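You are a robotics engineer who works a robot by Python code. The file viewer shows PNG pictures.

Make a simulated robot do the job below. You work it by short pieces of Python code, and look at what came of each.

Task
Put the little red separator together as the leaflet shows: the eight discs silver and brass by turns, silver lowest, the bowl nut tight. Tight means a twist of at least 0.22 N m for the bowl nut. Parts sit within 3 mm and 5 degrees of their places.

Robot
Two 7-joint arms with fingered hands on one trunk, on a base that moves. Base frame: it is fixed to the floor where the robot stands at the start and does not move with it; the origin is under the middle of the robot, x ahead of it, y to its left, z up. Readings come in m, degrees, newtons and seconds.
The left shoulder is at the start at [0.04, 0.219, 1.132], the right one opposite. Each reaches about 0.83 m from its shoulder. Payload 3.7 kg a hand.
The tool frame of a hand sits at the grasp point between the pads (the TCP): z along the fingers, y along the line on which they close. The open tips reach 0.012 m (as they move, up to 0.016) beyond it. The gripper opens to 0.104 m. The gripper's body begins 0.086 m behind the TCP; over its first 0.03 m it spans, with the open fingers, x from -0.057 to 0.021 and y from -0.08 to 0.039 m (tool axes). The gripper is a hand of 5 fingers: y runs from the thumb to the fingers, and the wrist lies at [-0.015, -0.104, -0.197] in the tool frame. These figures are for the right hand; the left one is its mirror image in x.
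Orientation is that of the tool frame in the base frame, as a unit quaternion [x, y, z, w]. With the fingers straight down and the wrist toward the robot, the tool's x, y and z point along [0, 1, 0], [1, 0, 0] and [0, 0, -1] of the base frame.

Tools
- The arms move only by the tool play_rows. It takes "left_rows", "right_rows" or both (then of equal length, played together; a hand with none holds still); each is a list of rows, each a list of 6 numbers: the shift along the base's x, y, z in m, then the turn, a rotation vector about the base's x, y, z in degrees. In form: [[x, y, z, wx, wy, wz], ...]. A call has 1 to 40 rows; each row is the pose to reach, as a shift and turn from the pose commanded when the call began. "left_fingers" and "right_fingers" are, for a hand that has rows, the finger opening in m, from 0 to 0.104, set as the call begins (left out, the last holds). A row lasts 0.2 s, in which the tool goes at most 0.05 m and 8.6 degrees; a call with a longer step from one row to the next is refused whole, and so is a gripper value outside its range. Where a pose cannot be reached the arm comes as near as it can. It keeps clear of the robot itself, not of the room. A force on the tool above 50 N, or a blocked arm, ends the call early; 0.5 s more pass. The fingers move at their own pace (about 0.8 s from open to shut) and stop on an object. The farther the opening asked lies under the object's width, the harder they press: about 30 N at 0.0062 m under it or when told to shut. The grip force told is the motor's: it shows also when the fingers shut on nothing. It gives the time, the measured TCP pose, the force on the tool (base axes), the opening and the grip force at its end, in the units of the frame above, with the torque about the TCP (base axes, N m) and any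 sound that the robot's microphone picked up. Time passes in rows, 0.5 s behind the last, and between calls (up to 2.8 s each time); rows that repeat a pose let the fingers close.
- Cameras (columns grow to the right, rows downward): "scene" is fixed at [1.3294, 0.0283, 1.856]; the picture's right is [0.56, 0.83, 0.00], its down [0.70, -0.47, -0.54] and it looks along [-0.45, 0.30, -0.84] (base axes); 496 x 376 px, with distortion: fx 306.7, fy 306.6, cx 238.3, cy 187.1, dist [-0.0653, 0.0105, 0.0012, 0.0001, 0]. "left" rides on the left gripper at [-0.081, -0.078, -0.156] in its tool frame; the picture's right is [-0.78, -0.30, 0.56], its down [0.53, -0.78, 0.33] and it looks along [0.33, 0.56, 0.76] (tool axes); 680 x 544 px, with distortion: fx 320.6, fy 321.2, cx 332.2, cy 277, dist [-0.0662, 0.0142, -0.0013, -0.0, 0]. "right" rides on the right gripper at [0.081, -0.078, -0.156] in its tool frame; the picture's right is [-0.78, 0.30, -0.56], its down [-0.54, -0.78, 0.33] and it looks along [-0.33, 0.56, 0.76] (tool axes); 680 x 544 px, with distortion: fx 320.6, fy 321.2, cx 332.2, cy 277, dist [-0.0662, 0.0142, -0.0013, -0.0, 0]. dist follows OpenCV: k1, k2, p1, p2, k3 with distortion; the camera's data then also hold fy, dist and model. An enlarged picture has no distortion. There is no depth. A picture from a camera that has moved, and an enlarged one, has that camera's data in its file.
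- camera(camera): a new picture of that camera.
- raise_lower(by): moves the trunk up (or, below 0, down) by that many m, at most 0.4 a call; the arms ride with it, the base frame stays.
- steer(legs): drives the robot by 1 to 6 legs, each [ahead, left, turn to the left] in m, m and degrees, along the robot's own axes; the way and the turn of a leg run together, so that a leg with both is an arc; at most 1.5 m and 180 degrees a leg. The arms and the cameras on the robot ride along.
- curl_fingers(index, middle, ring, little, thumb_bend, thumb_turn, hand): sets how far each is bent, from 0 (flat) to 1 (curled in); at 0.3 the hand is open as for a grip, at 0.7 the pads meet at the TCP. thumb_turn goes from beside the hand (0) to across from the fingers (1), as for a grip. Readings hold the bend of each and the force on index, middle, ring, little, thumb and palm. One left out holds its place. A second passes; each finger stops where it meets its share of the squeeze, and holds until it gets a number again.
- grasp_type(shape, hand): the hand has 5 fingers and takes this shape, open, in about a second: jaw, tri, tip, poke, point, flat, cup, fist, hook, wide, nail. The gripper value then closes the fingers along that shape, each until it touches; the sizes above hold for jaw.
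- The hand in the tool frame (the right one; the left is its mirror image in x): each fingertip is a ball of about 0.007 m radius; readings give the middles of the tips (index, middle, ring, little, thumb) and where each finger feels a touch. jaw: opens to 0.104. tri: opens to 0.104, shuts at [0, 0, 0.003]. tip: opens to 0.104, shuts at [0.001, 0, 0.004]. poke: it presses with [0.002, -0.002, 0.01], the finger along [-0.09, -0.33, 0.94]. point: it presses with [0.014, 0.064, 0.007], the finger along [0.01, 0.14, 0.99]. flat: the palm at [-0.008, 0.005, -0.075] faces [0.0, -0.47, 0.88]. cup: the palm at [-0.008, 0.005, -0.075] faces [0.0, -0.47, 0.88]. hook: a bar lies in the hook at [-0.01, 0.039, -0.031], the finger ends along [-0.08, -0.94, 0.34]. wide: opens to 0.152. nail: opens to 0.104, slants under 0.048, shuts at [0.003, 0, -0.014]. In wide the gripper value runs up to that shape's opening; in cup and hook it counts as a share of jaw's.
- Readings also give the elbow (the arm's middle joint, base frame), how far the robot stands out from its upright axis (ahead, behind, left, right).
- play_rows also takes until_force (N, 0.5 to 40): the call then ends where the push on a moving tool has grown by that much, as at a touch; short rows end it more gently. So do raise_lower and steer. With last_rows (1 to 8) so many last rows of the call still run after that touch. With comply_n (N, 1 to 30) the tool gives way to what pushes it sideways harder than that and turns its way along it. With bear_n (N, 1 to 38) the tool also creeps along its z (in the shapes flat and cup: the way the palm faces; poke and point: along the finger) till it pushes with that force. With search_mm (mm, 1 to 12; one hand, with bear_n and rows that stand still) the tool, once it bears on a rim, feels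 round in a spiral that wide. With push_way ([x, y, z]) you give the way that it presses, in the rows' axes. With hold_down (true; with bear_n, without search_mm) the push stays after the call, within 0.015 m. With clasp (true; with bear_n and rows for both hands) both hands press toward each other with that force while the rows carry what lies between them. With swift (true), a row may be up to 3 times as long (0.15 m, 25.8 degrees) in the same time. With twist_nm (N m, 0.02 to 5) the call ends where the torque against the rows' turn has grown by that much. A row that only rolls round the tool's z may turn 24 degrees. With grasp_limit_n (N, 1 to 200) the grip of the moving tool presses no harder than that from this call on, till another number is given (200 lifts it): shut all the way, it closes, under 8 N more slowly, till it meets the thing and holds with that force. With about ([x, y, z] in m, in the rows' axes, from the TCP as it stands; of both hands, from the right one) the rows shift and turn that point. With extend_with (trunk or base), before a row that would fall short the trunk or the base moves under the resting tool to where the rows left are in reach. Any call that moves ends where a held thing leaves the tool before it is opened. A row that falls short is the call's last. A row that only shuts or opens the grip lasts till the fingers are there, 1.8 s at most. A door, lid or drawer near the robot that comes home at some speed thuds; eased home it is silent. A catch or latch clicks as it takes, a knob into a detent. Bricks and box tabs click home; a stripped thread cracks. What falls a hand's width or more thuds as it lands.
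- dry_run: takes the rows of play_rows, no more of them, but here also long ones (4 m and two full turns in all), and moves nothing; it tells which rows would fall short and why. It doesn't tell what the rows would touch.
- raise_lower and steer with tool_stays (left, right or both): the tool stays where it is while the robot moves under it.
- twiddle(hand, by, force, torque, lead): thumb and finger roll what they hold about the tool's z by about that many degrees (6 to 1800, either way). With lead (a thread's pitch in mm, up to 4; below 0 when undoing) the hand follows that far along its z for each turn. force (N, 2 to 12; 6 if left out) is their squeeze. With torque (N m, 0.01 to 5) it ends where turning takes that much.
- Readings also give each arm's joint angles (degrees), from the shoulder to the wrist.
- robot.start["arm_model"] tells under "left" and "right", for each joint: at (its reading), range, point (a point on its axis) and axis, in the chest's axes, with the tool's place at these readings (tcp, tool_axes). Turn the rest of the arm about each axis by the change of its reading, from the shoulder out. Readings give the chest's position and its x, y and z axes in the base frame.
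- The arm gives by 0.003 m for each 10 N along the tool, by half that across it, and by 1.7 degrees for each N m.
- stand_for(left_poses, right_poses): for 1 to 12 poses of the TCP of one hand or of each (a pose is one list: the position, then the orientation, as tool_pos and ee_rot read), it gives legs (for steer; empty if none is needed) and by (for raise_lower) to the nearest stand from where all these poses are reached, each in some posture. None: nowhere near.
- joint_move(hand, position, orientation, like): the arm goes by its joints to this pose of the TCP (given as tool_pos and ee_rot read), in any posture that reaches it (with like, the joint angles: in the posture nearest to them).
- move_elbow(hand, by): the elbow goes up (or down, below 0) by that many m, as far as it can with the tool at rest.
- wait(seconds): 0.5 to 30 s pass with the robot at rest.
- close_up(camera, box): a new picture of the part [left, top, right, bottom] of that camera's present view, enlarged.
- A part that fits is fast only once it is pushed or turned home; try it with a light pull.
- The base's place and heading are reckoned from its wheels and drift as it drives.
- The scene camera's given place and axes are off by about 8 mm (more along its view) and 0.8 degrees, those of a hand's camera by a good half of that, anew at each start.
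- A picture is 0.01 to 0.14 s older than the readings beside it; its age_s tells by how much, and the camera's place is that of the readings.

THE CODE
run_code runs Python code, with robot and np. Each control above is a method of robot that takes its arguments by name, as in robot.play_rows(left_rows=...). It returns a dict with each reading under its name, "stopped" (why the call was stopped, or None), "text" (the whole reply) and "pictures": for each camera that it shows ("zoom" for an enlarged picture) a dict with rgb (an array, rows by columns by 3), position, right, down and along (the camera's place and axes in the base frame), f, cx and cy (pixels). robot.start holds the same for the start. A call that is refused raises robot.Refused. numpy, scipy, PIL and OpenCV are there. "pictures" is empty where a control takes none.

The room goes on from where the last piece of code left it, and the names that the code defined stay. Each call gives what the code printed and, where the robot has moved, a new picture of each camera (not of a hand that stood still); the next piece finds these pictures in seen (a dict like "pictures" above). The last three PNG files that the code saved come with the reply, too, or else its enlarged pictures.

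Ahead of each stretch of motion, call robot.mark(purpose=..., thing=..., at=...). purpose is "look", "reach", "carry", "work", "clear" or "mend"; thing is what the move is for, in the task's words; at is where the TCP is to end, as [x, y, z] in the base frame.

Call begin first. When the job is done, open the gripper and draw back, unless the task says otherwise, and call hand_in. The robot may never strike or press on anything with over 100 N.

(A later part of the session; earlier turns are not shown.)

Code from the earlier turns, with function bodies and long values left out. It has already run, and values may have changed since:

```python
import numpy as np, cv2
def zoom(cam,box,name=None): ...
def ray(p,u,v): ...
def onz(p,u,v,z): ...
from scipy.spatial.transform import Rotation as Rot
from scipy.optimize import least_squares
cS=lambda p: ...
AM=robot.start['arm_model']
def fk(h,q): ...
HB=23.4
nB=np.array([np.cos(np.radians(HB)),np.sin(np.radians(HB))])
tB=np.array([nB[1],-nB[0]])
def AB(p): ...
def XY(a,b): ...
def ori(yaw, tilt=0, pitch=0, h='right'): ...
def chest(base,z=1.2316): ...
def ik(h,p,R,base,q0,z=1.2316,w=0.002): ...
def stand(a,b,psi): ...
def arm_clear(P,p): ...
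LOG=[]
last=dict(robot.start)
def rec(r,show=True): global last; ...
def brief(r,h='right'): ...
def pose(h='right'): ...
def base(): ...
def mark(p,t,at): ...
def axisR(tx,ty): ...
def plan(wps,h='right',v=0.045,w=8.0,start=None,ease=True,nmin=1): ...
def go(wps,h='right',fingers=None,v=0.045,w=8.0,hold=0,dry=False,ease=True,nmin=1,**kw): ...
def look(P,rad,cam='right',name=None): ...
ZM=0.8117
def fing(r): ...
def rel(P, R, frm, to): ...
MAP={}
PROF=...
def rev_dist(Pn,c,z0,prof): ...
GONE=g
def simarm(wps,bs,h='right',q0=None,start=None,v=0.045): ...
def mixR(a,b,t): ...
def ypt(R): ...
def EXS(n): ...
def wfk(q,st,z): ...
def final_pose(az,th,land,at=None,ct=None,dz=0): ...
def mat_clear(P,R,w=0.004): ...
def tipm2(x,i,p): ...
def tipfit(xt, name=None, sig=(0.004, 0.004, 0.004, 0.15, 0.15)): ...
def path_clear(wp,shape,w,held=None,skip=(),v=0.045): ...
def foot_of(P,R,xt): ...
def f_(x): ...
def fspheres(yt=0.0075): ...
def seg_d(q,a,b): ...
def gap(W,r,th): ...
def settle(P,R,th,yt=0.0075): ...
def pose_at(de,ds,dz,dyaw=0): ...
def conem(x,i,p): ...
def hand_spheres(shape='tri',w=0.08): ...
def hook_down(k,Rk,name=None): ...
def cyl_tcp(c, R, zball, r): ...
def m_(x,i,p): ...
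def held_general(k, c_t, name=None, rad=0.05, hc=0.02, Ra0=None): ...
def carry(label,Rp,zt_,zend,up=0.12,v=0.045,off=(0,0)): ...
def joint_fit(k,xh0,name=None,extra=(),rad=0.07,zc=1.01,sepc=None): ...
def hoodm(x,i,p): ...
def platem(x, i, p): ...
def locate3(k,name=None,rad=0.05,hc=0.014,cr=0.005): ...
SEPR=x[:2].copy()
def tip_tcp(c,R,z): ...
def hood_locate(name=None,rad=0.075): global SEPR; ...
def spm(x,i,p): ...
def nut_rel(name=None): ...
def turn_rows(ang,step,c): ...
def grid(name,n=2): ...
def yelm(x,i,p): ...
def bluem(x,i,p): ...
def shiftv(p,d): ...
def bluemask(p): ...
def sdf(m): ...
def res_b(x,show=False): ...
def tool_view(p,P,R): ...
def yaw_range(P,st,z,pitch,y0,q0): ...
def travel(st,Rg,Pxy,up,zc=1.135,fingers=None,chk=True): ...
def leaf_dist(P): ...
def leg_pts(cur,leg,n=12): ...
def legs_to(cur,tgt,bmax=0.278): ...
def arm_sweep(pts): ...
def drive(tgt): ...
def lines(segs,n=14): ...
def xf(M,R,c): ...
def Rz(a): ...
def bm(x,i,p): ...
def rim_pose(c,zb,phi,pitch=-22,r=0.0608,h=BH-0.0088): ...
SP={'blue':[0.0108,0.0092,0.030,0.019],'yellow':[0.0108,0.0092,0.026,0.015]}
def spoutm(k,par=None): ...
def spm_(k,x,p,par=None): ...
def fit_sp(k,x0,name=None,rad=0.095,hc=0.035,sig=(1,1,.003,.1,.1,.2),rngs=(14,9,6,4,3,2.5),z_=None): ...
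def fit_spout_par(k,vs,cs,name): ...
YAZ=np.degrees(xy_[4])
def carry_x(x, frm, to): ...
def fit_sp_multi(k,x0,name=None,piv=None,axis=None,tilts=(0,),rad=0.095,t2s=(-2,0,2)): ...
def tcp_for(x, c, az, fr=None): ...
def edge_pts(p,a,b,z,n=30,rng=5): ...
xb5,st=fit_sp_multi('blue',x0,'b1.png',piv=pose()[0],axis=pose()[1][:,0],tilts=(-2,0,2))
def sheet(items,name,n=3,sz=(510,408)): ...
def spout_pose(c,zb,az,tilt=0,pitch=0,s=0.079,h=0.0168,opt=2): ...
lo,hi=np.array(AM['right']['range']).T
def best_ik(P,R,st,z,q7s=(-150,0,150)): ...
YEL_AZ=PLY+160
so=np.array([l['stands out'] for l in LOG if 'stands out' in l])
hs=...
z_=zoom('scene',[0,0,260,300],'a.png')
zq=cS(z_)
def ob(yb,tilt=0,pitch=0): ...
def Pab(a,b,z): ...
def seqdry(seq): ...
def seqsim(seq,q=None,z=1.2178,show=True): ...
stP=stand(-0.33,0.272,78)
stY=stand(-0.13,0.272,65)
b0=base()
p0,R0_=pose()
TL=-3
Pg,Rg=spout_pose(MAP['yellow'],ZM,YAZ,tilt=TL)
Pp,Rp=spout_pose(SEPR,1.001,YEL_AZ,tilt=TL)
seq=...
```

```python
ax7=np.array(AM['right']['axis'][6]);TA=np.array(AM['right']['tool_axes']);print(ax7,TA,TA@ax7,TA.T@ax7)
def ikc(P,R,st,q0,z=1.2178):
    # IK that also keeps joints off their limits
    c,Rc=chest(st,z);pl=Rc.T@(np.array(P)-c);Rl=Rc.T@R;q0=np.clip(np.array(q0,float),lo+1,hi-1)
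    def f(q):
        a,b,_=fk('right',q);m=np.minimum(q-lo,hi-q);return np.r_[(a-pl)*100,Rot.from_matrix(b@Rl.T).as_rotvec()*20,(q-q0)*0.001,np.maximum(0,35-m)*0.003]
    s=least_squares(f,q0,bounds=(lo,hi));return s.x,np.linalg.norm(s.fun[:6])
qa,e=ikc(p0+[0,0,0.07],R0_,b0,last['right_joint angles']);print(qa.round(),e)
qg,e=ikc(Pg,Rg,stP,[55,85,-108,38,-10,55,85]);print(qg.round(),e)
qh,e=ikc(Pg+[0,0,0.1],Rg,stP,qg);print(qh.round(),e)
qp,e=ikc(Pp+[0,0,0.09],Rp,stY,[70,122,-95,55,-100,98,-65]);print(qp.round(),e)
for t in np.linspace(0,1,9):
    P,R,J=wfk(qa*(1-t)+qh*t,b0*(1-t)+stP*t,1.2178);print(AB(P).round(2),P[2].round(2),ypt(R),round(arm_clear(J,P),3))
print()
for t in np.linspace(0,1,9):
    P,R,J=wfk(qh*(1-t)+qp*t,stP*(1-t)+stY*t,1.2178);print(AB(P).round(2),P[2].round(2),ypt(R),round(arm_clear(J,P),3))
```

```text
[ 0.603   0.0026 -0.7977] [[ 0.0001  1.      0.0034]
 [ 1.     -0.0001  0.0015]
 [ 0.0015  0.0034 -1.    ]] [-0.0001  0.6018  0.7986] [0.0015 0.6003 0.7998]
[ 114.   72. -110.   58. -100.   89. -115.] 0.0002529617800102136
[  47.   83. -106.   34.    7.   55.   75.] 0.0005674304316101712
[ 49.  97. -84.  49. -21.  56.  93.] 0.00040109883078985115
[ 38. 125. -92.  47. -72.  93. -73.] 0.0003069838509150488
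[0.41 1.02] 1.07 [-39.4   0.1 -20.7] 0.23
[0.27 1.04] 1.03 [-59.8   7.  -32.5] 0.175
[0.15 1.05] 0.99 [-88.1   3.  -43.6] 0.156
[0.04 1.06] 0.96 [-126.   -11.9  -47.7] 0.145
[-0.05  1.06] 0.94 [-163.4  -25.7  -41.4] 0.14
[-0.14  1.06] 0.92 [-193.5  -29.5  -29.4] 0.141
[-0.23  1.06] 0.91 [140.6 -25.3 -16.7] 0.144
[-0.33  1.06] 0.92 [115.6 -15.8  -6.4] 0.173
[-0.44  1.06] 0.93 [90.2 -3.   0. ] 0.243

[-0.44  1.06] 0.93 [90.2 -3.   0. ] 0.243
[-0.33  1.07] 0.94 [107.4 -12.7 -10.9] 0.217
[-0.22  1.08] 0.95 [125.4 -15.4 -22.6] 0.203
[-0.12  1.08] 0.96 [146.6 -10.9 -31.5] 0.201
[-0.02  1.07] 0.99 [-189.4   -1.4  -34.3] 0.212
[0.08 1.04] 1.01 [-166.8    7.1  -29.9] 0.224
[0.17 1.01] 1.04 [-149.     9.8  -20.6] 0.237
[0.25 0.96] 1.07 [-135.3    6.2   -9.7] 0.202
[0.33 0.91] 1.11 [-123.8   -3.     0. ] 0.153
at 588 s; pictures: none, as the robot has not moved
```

```python
seq1=[(p0+[0,0,0.05],R0_,b0),(Pab(0.44,0.99,1.115),ob(-60,0,-33),b0),(Pab(0.45,0.95,1.13),ob(-120,0,-42),b0),(Pab(0.46,0.93,1.13),ob(-180,0,-42),b0),(Pab(0.48,0.92,1.13),ob(-240,0,-30),b0)]
print(AB(rel(seq1[-1][0],seq1[-1][1],b0,stP)[0]),ypt(rel(seq1[-1][0],seq1[-1][1],b0,stP)[1]))
seq2=[(Pg+[0,0,0.14],ob(-260,TL,-5),stP),(Pg,Rg,stP)]
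seq3=[(Pg+[0,0,0.09],Rg,stP),(Pab(-0.32,1.0,1.0),ob(-235,0,-15),stP),(Pab(-0.18,0.98,1.06),ob(-190,0,-28),stP),(Pab(-0.02,0.95,1.11),ob(-145,0,-18),stP),(Pp+[0,0,0.10],Rp,stY),(Pp,Rp,stY)]
print(AB(rel(Pp,Rp,stY,stP)[0]),ypt(rel(Pp,Rp,stY,stP)[1]))
seqsim(seq1+seq2+seq3);print(seqdry(seq1+seq2+seq3))
```

```text
[-0.517   0.9428] [-202.4    0.   -30. ]
[-0.025   0.9962] [-110.8   -3.    -0. ]
[ 104.   73.  -99.   59. -104.   89. -115.] margin 26 err 0.0 leaf 0.206 elbow [0.52 0.72] 1.24
[ 112.   75.  -94.   54. -100.  106. -103.] margin 9 err 0.0 leaf 0.227 elbow [0.53 0.71] 1.25
[116.  91. -90.  79. -93. 111. -31.] margin 4 err 0.0 leaf 0.211 elbow [0.59 0.66] 1.22
[116.  92. -90.  92. -94. 111.  38.] margin 4 err 0.0 leaf 0.197 elbow [0.6  0.66] 1.22
[115.  85. -91.  74. -87. 114.  91.] margin 1 err 0.0 leaf 0.197 elbow [0.58 0.68] 1.24
[ 106.   95. -113.   43.  -55.   74.   99.] margin 6 err 0.0 leaf 0.228 elbow [-0.25  0.81] 1.21
[  66.   82. -134.   34.   19.   55.   72.] margin 11 err 0.01 leaf 0.232 elbow [-0.3   0.81] 1.18
[  77.   97. -107.   48.  -29.   57.   95.] margin 26 err 0.01 leaf 0.228 elbow [-0.24  0.8 ] 1.22
[ 69. 111. -84.  61. -55.  85.  80.] margin 30 err 0.0 leaf 0.212 elbow [-0.17  0.77] 1.25
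[ 68. 131. -80.  76. -69.  94.  34.] margin 16 err 0.0 leaf 0.213 elbow [-0.1   0.71] 1.29
[ 64. 137. -83.  56. -80. 106. -39.] margin 9 err 0.0 leaf 0.193 elbow [-0.08  0.68] 1.32
[ 51. 125. -83.  46. -91. 102. -73.] margin 9 err 0.0 leaf 0.121 elbow [0.16 0.68] 1.32
[ 63. 122. -99.  51. -91.  94. -65.] margin 15 err 0.0 leaf 0.148 elbow [0.17 0.69] 1.28
right hand would fall short: row 5, 6, 7, 8, 9, 10, 11 (row 5: joint 7 at its end (1 is at the shoulder); short by 0.008 m and 102.0 degrees; another posture of the arm reaches the last pose; with extend_with the robot looks for a place from which the rows are in reach)
right fingertips at the last pose, as now bent (base frame): [[0.97, -0.573, 1.018], [0.954, -0.563, 1.018], [0.949, -0.55, 1.088], [0.94, -0.542, 1.094], [0.969, -0.558, 1.019]]
at 588 s; pictures: scene
```

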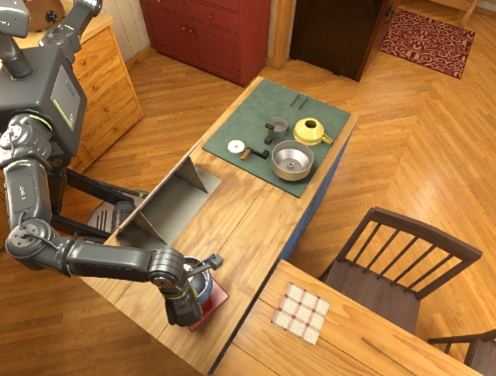

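```python
def unwrap(rv):
    out=[];prev=np.zeros(3)
    for v in np.array(rv,float):
        n=np.linalg.norm(v)
        if n>1e-6:
            alt=v*(1-360/n)
            if np.linalg.norm(alt-prev)<np.linalg.norm(v-prev): v=alt
        out.append(v);prev=v
    return np.array(out)
def seqdry(seq):
    p0,R0_=pose();rows=[]
    for P,R,st in seq:
        P,R=rel(P,R,st,base());rows.append(np.r_[P-p0,Rot.from_matrix(R@R0_.T).as_rotvec(degrees=True)])
    rows=np.array(rows);rows[:,3:]=unwrap(rows[:,3:]);r=robot.dry_run(right_rows=rows.round(4).tolist());return r['text'].split('\n')[0]
if '_plan0' not in globals(): _plan0=plan
def plan(*a,**k):
    rows=np.array(_plan0(*a,**k));rows[:,3:]=unwrap(rows[:,3:]);return rows.round(5).tolist()
print(seqdry(seq1));print(seqdry(seq1+seq2));print(seqdry(seq1+seq2+seq3))
```

```text
every row is in reach
every row is in reach
every row is in reach
at 588 s; pictures: scene
```

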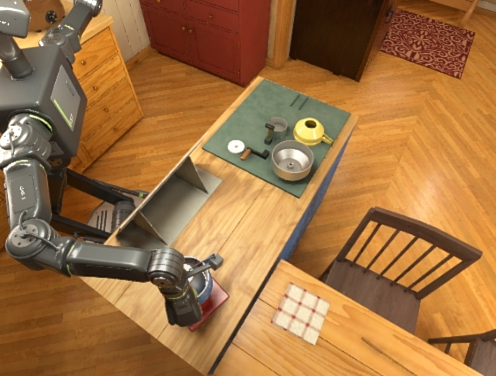

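```python
seq1=[(p0+[0,0,0.05],R0_,b0),(Pab(0.45,1.0,1.11),ob(-58,0,-34),b0),(Pab(0.46,0.95,1.12),ob(-120,0,-46),b0),(Pab(0.47,0.93,1.12),ob(-180,0,-46),b0),(Pab(0.48,0.93,1.12),ob(-240,0,-35),b0)]
wp=[(P,R) for P,R,_ in seq1]
def sep_clear(wp,shape,w,prof,v=0.045):
    p0,R0_=pose();S=hand_spheres(shape,w);o=[]
    for r_ in np.array(plan(wp,v=v)):
        P=p0+r_[:3];R=Rot.from_rotvec(r_[3:],degrees=True).as_matrix()@R0_;W=S[:,:3]@R.T+P
        o.append(round(float((rev_dist(W,SEPR,0,prof)-S[:,3]).min()),3))
    return o
PS=[(0.0463,0.95),(0.0463,0.9913),(0.0254,1.0338),(0.0254,1.047),(0.0166,1.0471),(0.0166,1.0615)]
print(sep_clear(wp,'tri',0.01,PS));go(wp,dry=True)
mark('clear','blue spout ring',p0+[0,0,.05])
r=go([(pose()[0],None)],fingers=0.010);fing(r)
xb6,st=fit_sp_multi('blue',xb5,'b1.png')
```

```text
[0.01, 0.018, 0.034, 0.056, 0.068, 0.071, 0.073, 0.075, 0.077, 0.078, 0.08, 0.082, 0.083, 0.085, 0.086, 0.087, 0.088, 0.089, 0.089, 0.089, 0.09, 0.09, 0.091, 0.089, 0.087, 0.085, 0.083, 0.082]
28 rows: every row is in reach
t 589.3 stop: None | pos [1.1018 0.028  1.0027] F [ 0.7 -0.1  0. ] w 0.0102 gf 0.1
   q [  98.2   75.2 -100.2   62.7 -102.2   82.6 -111.6] elbow AB [0.525 0.72 ] 1.2259 base [0.3388, -0.0919, 63.8] chest z 1.2179
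[0.0, 0.0, 0.0, 0.0, 0.7, 0.0] [0.0094, 0.008, 0.0035] [-0.009, 0.0087, 0.0042] [-0.0003, -0.0133, 0.0015] [None, None, None, None, [0.0037, -0.0156, 0.0113]]
blue [1.0409 0.0448 0.9442] tilt [-0.1 -0.2] az 104.0 [(121, 180, 0.4)]
at 589 s; pictures: scene, right, b1.png
```

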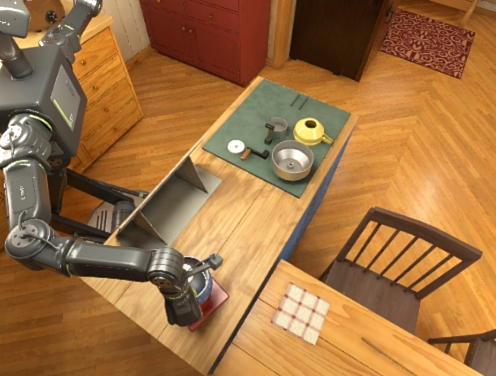

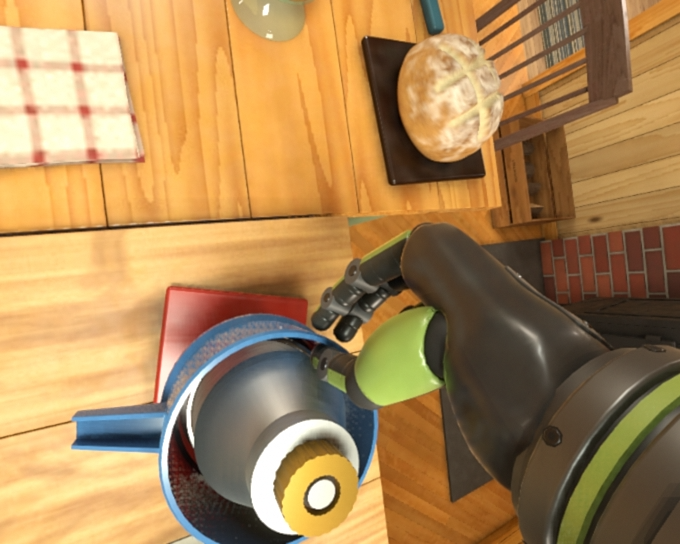

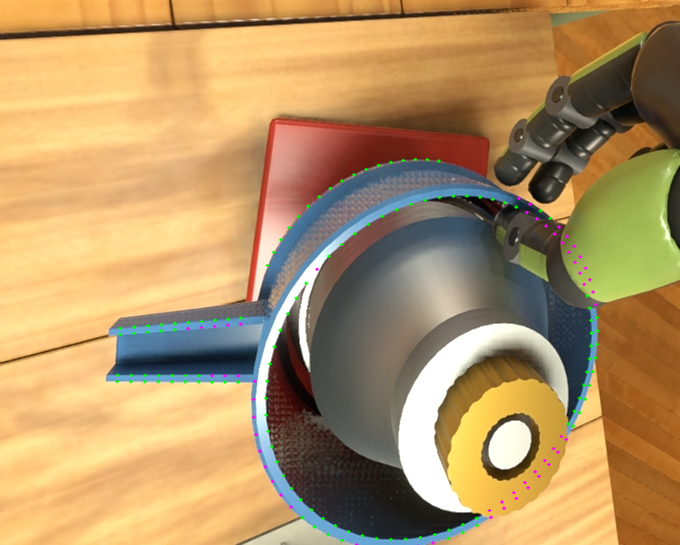

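```python
p0,R0_=pose();wp[0]=(p0+[0,0,0.05],R0_)
assert go(wp,dry=True)
r=go(wp);assert not r['stopped']
SB2=look(np.r_[SEPR,0.98],0.11,cam='scene',name='a.png')
mark('reach','yellow spout cover',Pg)
r=drive(stP)
GONE.add('blue')
```

```text
28 rows: every row is in reach
t 595.9 stop: None | pos [ 1.0436 -0.0718  1.1188] F [-0.2  0.1  0. ] w 0.0101 gf 0.0
   q [106.1  85.6 -83.6  76.9 -91.9 112.2  91.6] elbow AB [0.573 0.688] 1.229 base [0.3388, -0.0919, 63.8] chest z 1.2171
legs [[0.127, 0.132, 12.533], [0.157, 0.095, 12.533], [0.176, 0.051, 12.533]] arm-leaflet 0.162
t 600.4 stop: None | pos [0.6759 0.8436 1.1186] F [-0.8  0.5 -0.6] w 0.0101 gf 0.1
   q [106.1  85.6 -83.6  77.  -91.9 112.1  91.8] elbow AB [-0.285  0.814] 1.2307 base [0.1239, 0.4041, 100.9] chest z 1.2162
at 600 s; pictures: scene, right, left, a.png
```

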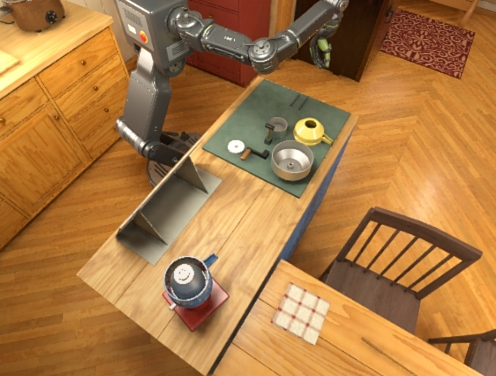

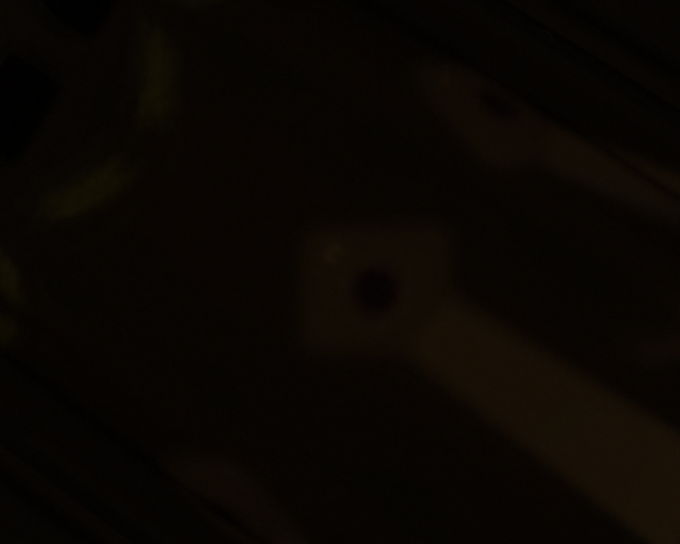

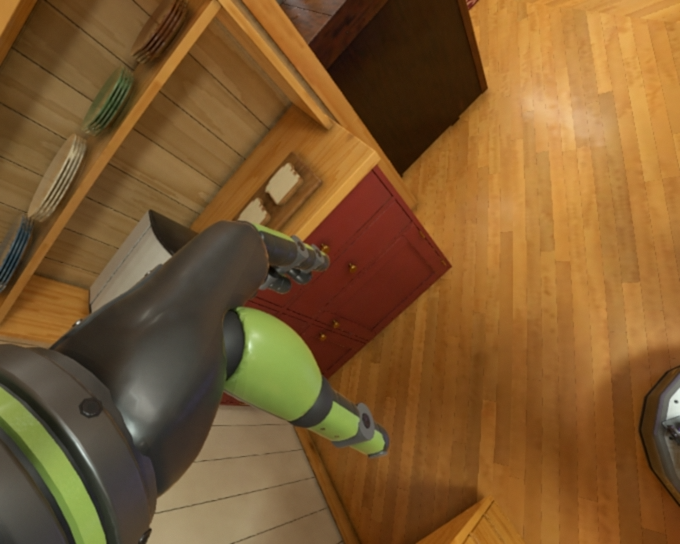

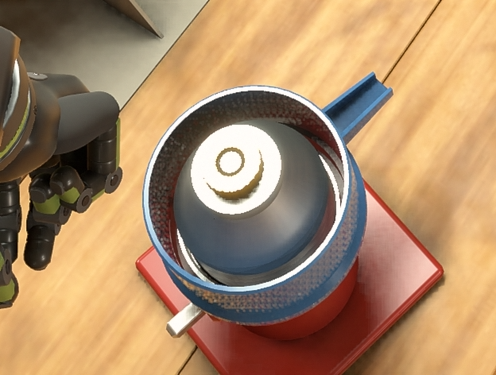

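```python
p0,R0_=pose()
wp=[(Pg+[0,0,0.17]-0.03*np.r_[nB,0]-0.02*np.r_[tB,0],ob(-245,TL,-10)),(Pg+[0,0,0.06],Rg)]
path_clear(wp,'tri',0.045);simarm(wp,base())
assert go(wp,dry=True)
r=go(wp,fingers=0.045)
```

```text
hand (np.float64(0.0335), 'yellow') mat 0.0692 held (9, '')
arm axis to leaflet 0.222 at 8 / 11 ik err 0.0 q end [  87.   93. -123.   46.  -22.   54.   91.] elbow [-0.24  0.81] 1.21
11 rows: every row is in reach
t 603.8 stop: None | pos [0.7942 0.8255 0.8926] F [ 0.2 -0.5 -0.3] w 0.044 gf 0.0
   q [  80.3   93.2 -116.9   46.8  -21.2   53.    91.1] elbow AB [-0.241  0.807] 1.2087 base [0.124, 0.404, 100.9] chest z 1.2176
at 604 s; pictures: scene, right
```

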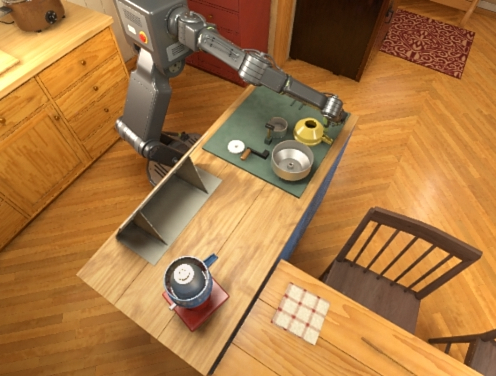

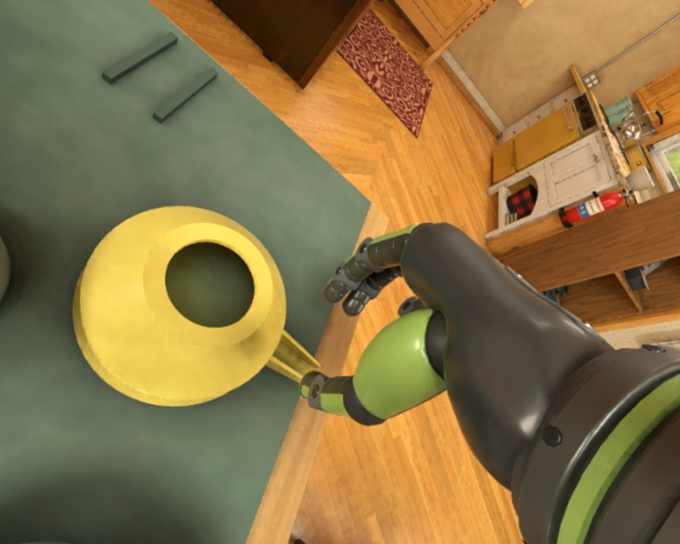

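```python
old=MAP['yellow'].copy()
x,st=locate3('yellow',None,rad=0.08,hc=0.03,cr=0.02)
d=MAP['yellow']-old
for k in ('cup','float','tank','tap'): MAP[k]=MAP[k]+d
xy0,st=fit_sp_multi('yellow',np.r_[x,0,0,np.radians(YAZ)],'a.png',t2s=(0,))
Y6=look(np.r_[x[:2],ZM+.018]+0.085*np.r_[nB,0],0.035,name='b.png')
```

```text
yellow [0.7271 0.7946 0.8149] [0.0049 0.0015] [(132, 151, 0.41)]
yellow [0.7271 0.7948 0.8148] tilt [0. 0.] az 22.6 [(223, 267, 0.38)]
at 604 s; pictures: a.png, b.png
```

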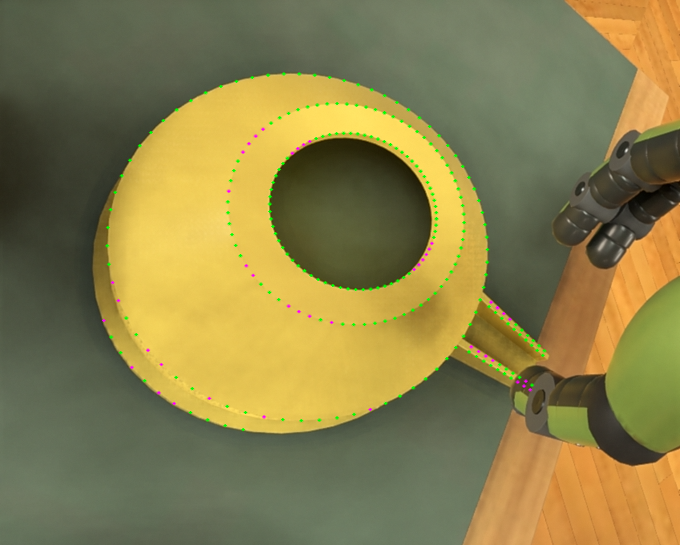

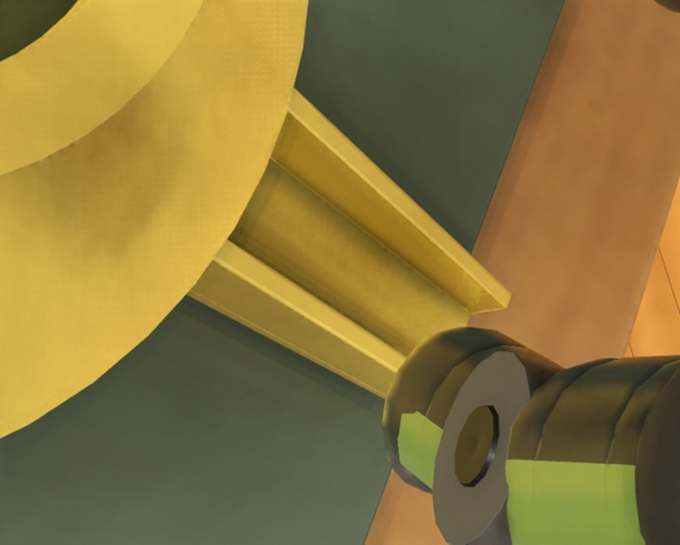

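```python
def onplane(p,u,v,P0,n):
    o,d=ray(p,u,v);return o+d*((P0-o)@n)/(d@n)
Ry=Rz(xy0[5]);w0,w1,h0,h1=SP['yellow']
A_=xy0[:3]+Ry@[0.066,-w0,0];B_=xy0[:3]+Ry@[0.109,-w1,0];n=np.cross(B_-A_,[0,0,1]);n/=np.linalg.norm(n)
side=np.sign((Ry.T@(np.array(Y6['position'])-xy0[:3]))[1]);print('camera side',side)
for u,v in [(213,260),(300,317),(388,372),(189,296),(290,349),(382,397)]:
    print((u,v),(Ry.T@(onplane(Y6,u,v,A_,n)-xy0[:3])).round(4))
A2=xy0[:3]+Ry@[0.066,w0-.0022,0];B2=xy0[:3]+Ry@[0.109,w1-.0022,0];n2=np.cross(B2-A2,[0,0,1]);n2/=np.linalg.norm(n2)
for u,v in [(289,110),(503,309),(272,158),(469,313)]:
    print('far inner',(u,v),(Ry.T@(onplane(Y6,u,v,A2,n2)-xy0[:3])).round(4))
print(last['right_fingertips'])
```

```text
camera side -1.0
(213, 260) [ 0.0627 -0.0117  0.0273]
(300, 317) [ 0.0785 -0.0108  0.0221]
(388, 372) [ 0.0954 -0.0099  0.0175]
(189, 296) [ 0.069  -0.0113  0.0086]
(290, 349) [ 0.0859 -0.0104  0.0069]
(382, 397) [ 0.1023 -0.0095  0.0054]
far inner (289, 110) [0.0634 0.0095 0.0276]
far inner (503, 309) [0.1106 0.0068 0.0141]
far inner (272, 158) [0.0704 0.0091 0.0116]
far inner (469, 313) [0.1104 0.0069 0.0058]
[[0.0085, 0.0296, 0.0043], [-0.0083, 0.0292, 0.0033], [-0.0244, -0.008, -0.0549], [-0.0359, -0.0084, -0.0615], [0.0003, -0.0309, 0.0034]]
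at 604 s; pictures: none, as the robot has not moved
```

```python
YAZ=np.degrees(xy0[5])
Pg,Rg=spout_pose(xy0[:2],0.8140,YAZ,tilt=TL,s=0.0785,h=0.0152)
S=hand_spheres('tri',0.045);W=S[:,:3]@Rg.T+Pg;print('clear to cover',(rev_dist(W,xy0[:2],0.8140,PROF['yellow'])-S[:,3]).min(), Pg)
wp=[(Pg+[0,0,0.03],Rg),(Pg,Rg)]
assert go(wp,dry=True,v=0.02)
mark('reach','yellow spout cover',Pg)
r=go(wp,v=0.02,until_force=5);fing(r)
xy1,st=fit_sp_multi('yellow',xy0,'a.png',t2s=(0,))
p_,R_=pose();Ry=Rz(xy1[5])
for i in (0,1,4): print(i,(Ry.T@(p_+R_@np.array(r['right_fingertips'][i])-xy1[:3])).round(4))
Y7=look(p_,0.04,name='b.png')
```

```text
clear to cover 0.005042468324482796 [0.7994 0.8248 0.8332]
4 rows: every row is in reach
t 607.2 stop: None | pos [0.8003 0.8241 0.8328] F [ 0.1 -0.1  0.1] w 0.044 gf 0.1
   q [  61.9   81.8 -125.3   33.6   12.6   54.6   74.9] elbow AB [-0.288  0.813] 1.178 base [0.124, 0.404, 100.9] chest z 1.2176
[0.0, 0.0, 0.0, 0.1, 0.0, 0.0] [0.0085, 0.0296, 0.0043] [-0.0083, 0.0292, 0.0033] [0.0003, -0.0309, 0.0034] None
yellow [0.7276 0.7939 0.8151] tilt [-0.1  0.1] az 22.5 [(215, 256, 0.42)]
0 [0.0702 0.0296 0.0129]
1 [0.0869 0.0294 0.0147]
4 [ 0.0789 -0.0308  0.0143]
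at 607 s; pictures: scene, right, a.png, b.png
```

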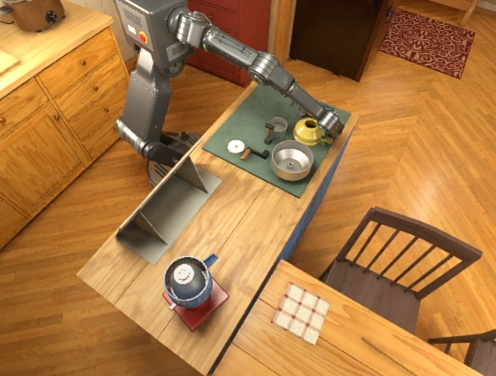

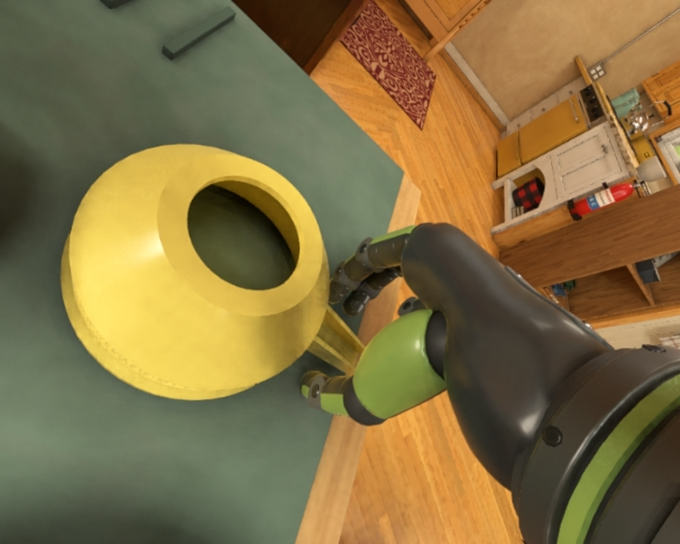

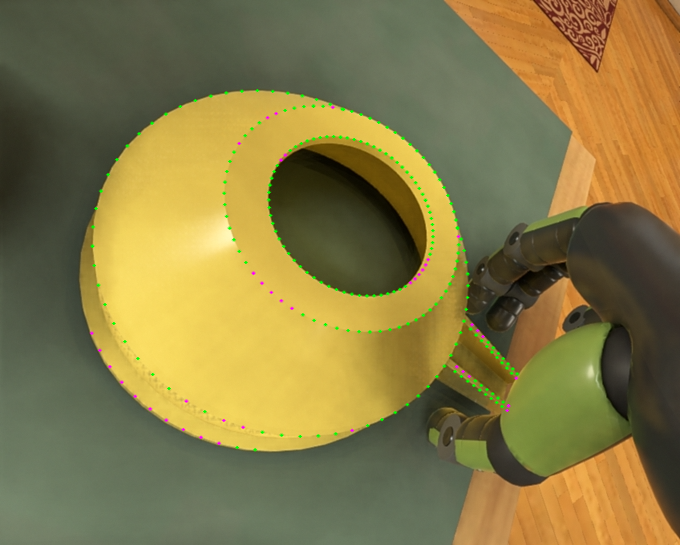

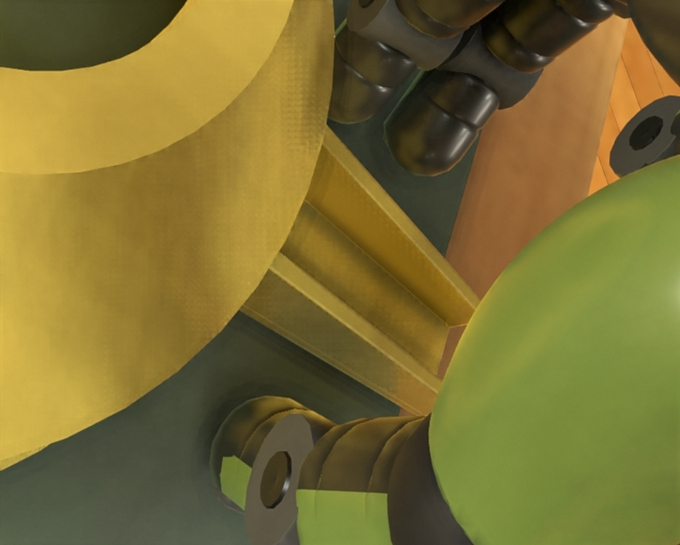

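```python
r=go([(pose()[0],None)],fingers=0,grasp_limit_n=35);fing(r)
xy2,st=fit_sp_multi('yellow',xy1,None,t2s=(0,));fr=pose()
mark('carry','yellow spout cover',Pp)
r=go([(fr[0]+[0,0,0.02],None)],v=0.008);fing(r);print(r['right_moment'])
x0=carry_x(xy2,fr,pose())
xy3,st=fit_sp_multi('yellow',x0,'a.png',piv=pose()[0],axis=pose()[1][:,1],tilts=(-14,-11,-8,-5,-2,0,2,5,8,11,14),t2s=(0,));fr=pose();print(x0)
```

```text
t 608.9 stop: None | pos [0.8003 0.8242 0.8328] F [-0.4 -0.5  0. ] w 0.0177 gf 29.7
   q [  61.9   81.8 -125.3   33.6   12.6   54.6   74.9] elbow AB [-0.293  0.812] 1.1791 base [0.124, 0.404, 100.9] chest z 1.2176
[4.8, 4.3, 0.0, 0.0, 9.4, 0.0] [0.0094, 0.014, 0.004] [-0.0096, 0.0129, 0.0033] [-0.0006, -0.0182, 0.0034] [[0.0089, 0.0089, 0.0036], [-0.0078, 0.0077, 0.0029], None, None, [-0.0005, -0.0126, 0.0025]]
yellow [0.7274 0.7938 0.8151] tilt [-0.   0.1] az 22.7 [(217, 256, 0.38)]
t 611.0 stop: None | pos [0.7981 0.8257 0.8524] F [ 0.1  0.4 -1.6] w 0.0132 gf 30.1
   q [  69.8   86.2 -123.9   39.     1.5   52.7   79.5] elbow AB [-0.275  0.816] 1.1935 base [0.124, 0.404, 100.9] chest z 1.2176
[12.1, 16.5, 0.1, 0.1, 28.1, 0.1] [0.0103, 0.0129, 0.0038] [-0.0103, 0.0115, 0.0037] [0.0003, -0.0166, 0.0026] [[0.0106, 0.0092, 0.0043], [-0.0094, 0.008, 0.0035], None, None, [0.0013, -0.0135, 0.0027]]
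[0.05, -0.12, 0.02]
yellow [0.7262 0.7965 0.8235] tilt [ 3.5 -6.9] az 22.6 [(211, 262, 0.36)]
[ 0.7252  0.7956  0.8343  0.006  -0.0002  0.3943]
at 611 s; pictures: scene, right, a.png
```

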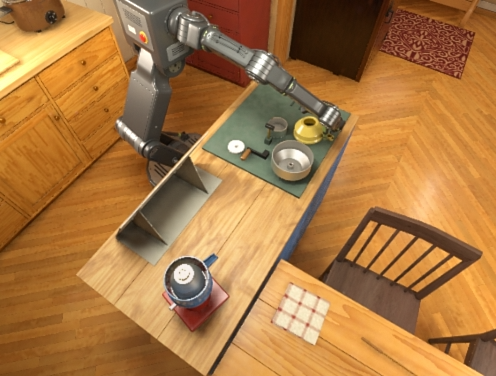

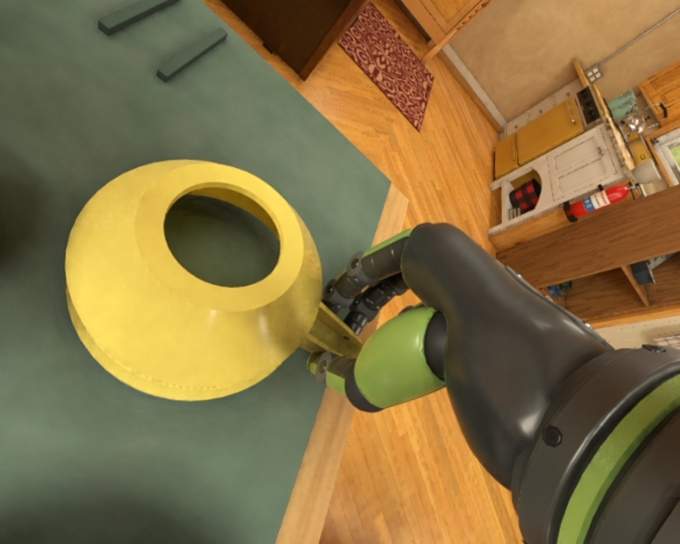

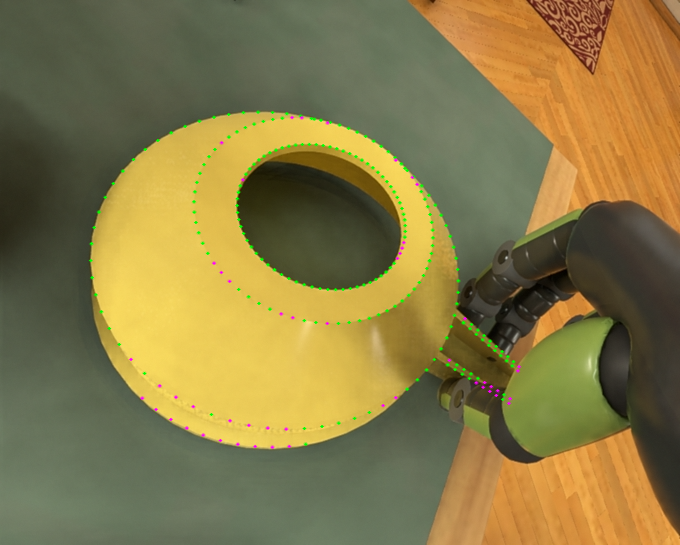

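```python
def sag(x,fr=None):
    p_,R_=pose() if fr is None else fr;M=axisR(x[3],x[4])@Rz(x[5]);a=R_.T@M[:,2]
    return np.degrees(np.arctan2(a[0],-a[2])).round(1),np.degrees(np.arctan2(a[1],-a[2])).round(1),(R_.T@(x[:3]-p_)).round(4)
print(sag(xy3))
r=go([(fr[0]+[0,0,0.012],None)],v=0.006);fing(r);print(r['right_moment'])
x0=carry_x(xy3,fr,pose())
xy4,st=fit_sp_multi('yellow',x0,'a.png',piv=pose()[0],axis=pose()[1][:,1],tilts=(-6,-4,-2,0,2,4,6),t2s=(0,));fr=pose();print(sag(xy4))
```

```text
(np.float64(4.5), np.float64(-0.4), array([0.0791, 0.001 , 0.0246]))
t 611.9 stop: None | pos [0.8002 0.8242 0.8656] F [-0.2  0.1 -2.1] w 0.0131 gf 30.1
   q [  72.8   88.3 -122.2   40.9   -4.2   52.5   82.5] elbow AB [-0.266  0.813] 1.1982 base [0.124, 0.404, 100.9] chest z 1.2176
[11.7, 16.8, 0.0, 0.0, 28.1, 0.1] [0.0103, 0.0129, 0.0038] [-0.009, 0.0131, 0.0034] [-0.0015, -0.0173, 0.0031] [[0.0098, 0.009, 0.0042], [-0.0093, 0.0085, 0.0025], None, None, [-0.0004, -0.0131, 0.0024]]
[0.05, -0.11, -0.04]
yellow [0.7323 0.7913 0.8301] tilt [  5.1 -11.2] az 26.0 [(226, 266, 0.4)]
(np.float64(9.3), np.float64(-0.2), array([ 0.0771, -0.0046,  0.0316]))
at 612 s; pictures: scene, right, a.png
```

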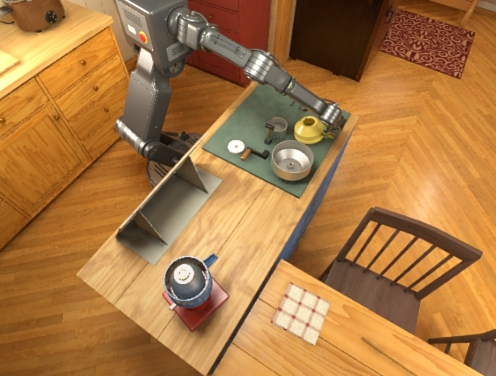

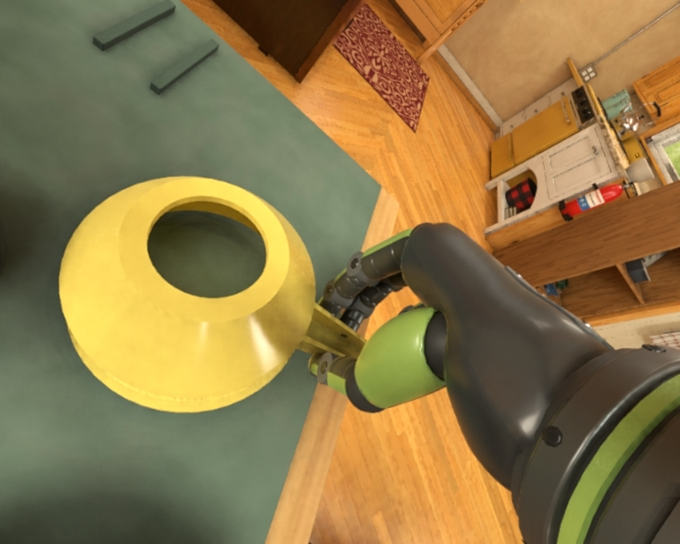

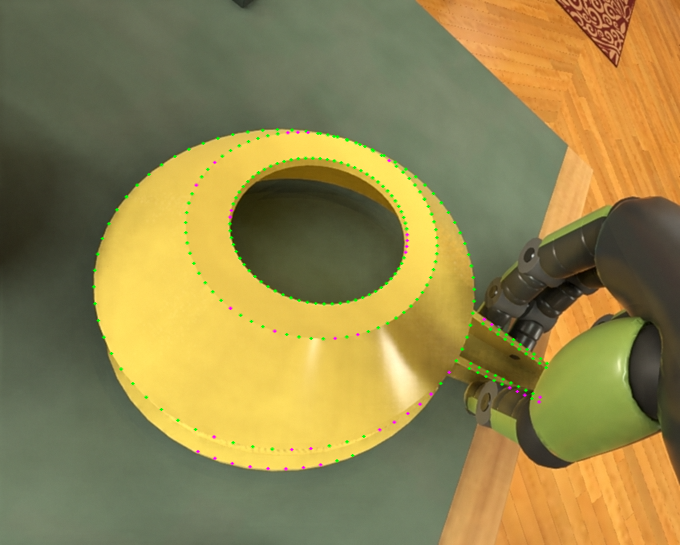

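```python
xy5,st=fit_sp_multi('yellow',xy4,'a.png',piv=pose()[0],axis=pose()[1][:,1],tilts=(-2,0,2),t2s=(0,));print(sag(xy5))
def low(x): 
    a=axisR(x[3],x[4])[:,2];return x[2]-0.0665*np.hypot(a[0],a[1])
print(low(xy3),low(xy4),low(xy5))
Y8=look(pose()[0],0.045,name='b.png')
Ys=look(xy5[:3]+[0,0,.03],0.09,cam='scene',name='c.png')
```

```text
yellow [0.7323 0.7913 0.8301] tilt [  5.1 -11.2] az 26.1 [(232, 266, 0.4)]
(np.float64(9.3), np.float64(-0.2), array([ 0.0771, -0.0046,  0.0315]))
0.8145012885707644 0.8159278156627907 0.8159252129740163
at 612 s; pictures: a.png, b.png, c.png
```

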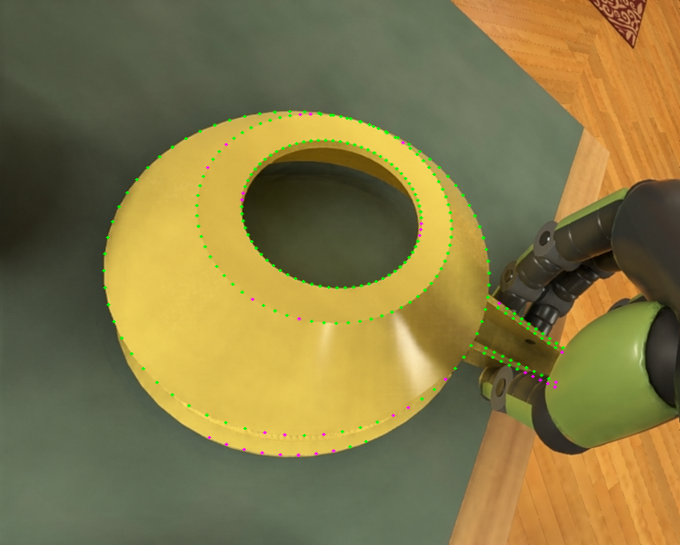

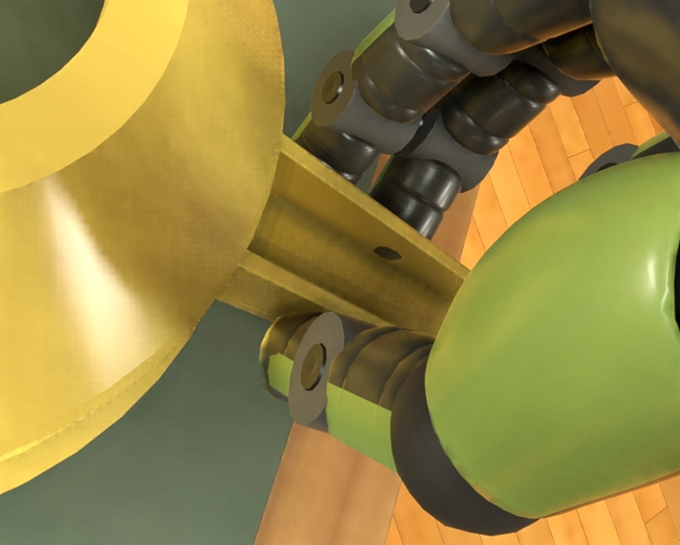

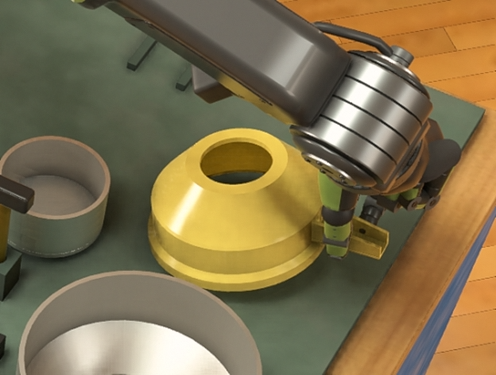

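```python
def spout_in_tool(x):
    p_,R_=pose();M=axisR(x[3],x[4])@Rz(x[5]);o=[]
    for s in (0.095,0.102,0.109):
        w=np.interp(s,[0.066,0.109],[0.0115,0.0091])-0.0011;h=np.interp(s,[0.066,0.109],[0.0262,0.0143])
        o.append([(R_.T@(x[:3]+M@[s,sg*w,h]-p_)).round(4).tolist() for sg in(-1,1)])
    return o
print(spout_in_tool(xy5));print(last['right_bend'],last['right_fingertips'])
mark('mend','yellow spout cover',pose()[0])
r=robot.curl_fingers(ring=0.84,hand='right');rec(r,False);brief(r);fing(r);print(r['right_bend'],r['right_fingertips'],r['right_moment'],r['right_shape'])
xy5,st=fit_sp_multi('yellow',xy5,'a.png',piv=pose()[0],axis=pose()[1][:,1],tilts=(-3,0,3),t2s=(0,));print(sag(xy5),low(xy5))
```

```text
[[[-0.0141, -0.0075, -0.0019], [-0.013, 0.0101, -0.0017]], [[-0.0213, -0.0066, -0.0011], [-0.0202, 0.0101, -0.001]], [[-0.0284, -0.0058, -0.0003], [-0.0275, 0.0102, -0.0002]]]
[0.66, 0.67, 1.0, 1.0, 0.62, 1.0] [[0.0103, 0.0129, 0.0038], [-0.009, 0.0131, 0.0034], [-0.0242, -0.0041, -0.0655], [-0.0366, -0.0062, -0.0711], [-0.0015, -0.0173, 0.0031]]
t 612.8 stop: None | pos [0.8003 0.8243 0.8654] F [-0.4  0.4 -1.5] w 0.0167 gf 28.0
   q [  72.7   88.2 -122.2   40.8   -4.1   52.6   82.5] elbow AB [-0.267  0.812] 1.1986 base [0.124, 0.404, 100.9] chest z 1.2176
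[11.7, 16.6, 0.1, 0.1, 27.7, 0.1] [0.0103, 0.0129, 0.0038] [-0.009, 0.0131, 0.0034] [-0.0015, -0.0173, 0.0031] [[0.0096, 0.0088, 0.0041], [-0.0089, 0.0085, 0.0032], None, None, [-0.0001, -0.0128, 0.0034]]
[0.66, 0.67, 0.93, 1.0, 0.62, 1.0] [[0.0103, 0.0129, 0.0038], [-0.009, 0.0131, 0.0034], [-0.025, -0.0085, -0.0525], [-0.0366, -0.0062, -0.0711], [-0.0015, -0.0173, 0.0031]] [0.05, -0.1, -0.04] fingers
yellow [0.7326 0.7909 0.83  ] tilt [  5.1 -11.2] az 26.3 [(224, 265, 0.37)]
(np.float64(9.3), np.float64(-0.2), array([ 0.0771, -0.0051,  0.0315])) 0.8158330588970674
at 613 s; pictures: scene, right, a.png
```

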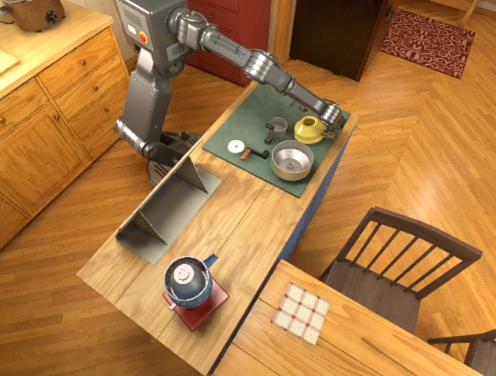

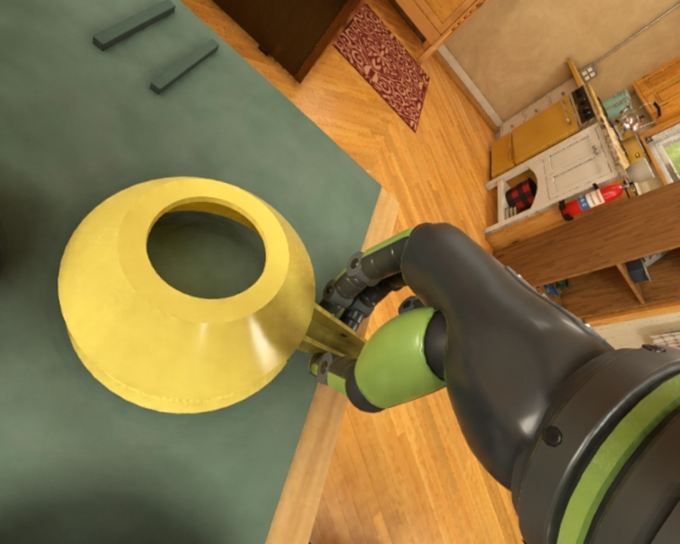

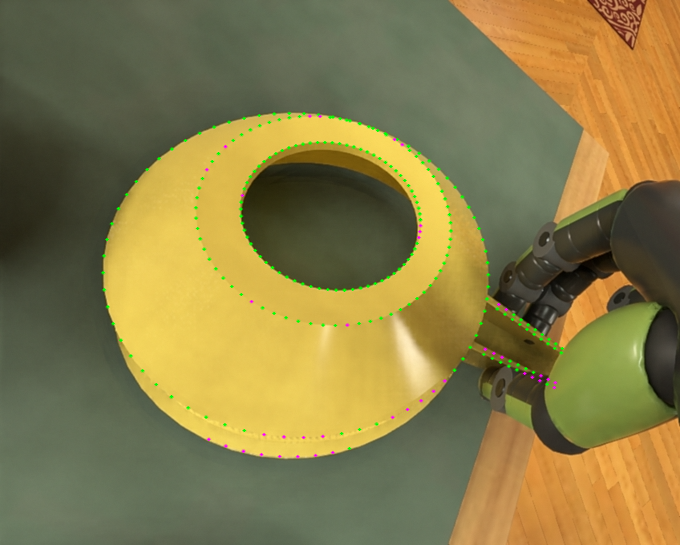

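```python
r=robot.curl_fingers(ring=0.74,hand='right');rec(r,False);brief(r);fing(r);print(r['right_bend'],r['right_fingertips'],r['right_moment'],r['right_shape'])
xy5,st=fit_sp_multi('yellow',xy5,'a.png',piv=pose()[0],axis=pose()[1][:,1],tilts=(-3,0,3),t2s=(0,));print(sag(xy5),low(xy5))
Ys=look(pose()[0],0.06,cam='scene',name='c.png')
```

```text
t 613.7 stop: None | pos [0.8002 0.8243 0.8654] F [-0.6  0.7 -0.8] w 0.0167 gf 28.3
   q [  72.7   88.2 -122.2   40.8   -4.1   52.6   82.5] elbow AB [-0.267  0.812] 1.1986 base [0.124, 0.404, 100.9] chest z 1.2176
[11.7, 16.7, 0.1, 0.0, 27.9, 0.0] [0.0103, 0.0129, 0.0038] [-0.009, 0.0131, 0.0034] [-0.0015, -0.0173, 0.0031] [[0.0101, 0.0092, 0.0035], [-0.0092, 0.0089, 0.0032], None, None, [0.0004, -0.0131, 0.0028]]
[0.66, 0.67, 0.85, 1.0, 0.62, 1.0] [[0.0103, 0.0129, 0.0038], [-0.009, 0.0131, 0.0034], [-0.0248, -0.0103, -0.0347], [-0.0367, -0.0058, -0.0707], [-0.0015, -0.0173, 0.0031]] [0.02, -0.12, 0.01] fingers
yellow [0.7325 0.7908 0.83  ] tilt [  5.1 -11.2] az 26.5 [(222, 265, 0.39)]
(np.float64(9.3), np.float64(-0.3), array([ 0.0771, -0.0051,  0.0315])) 0.8158087347110453
at 614 s; pictures: scene, a.png, c.png
```

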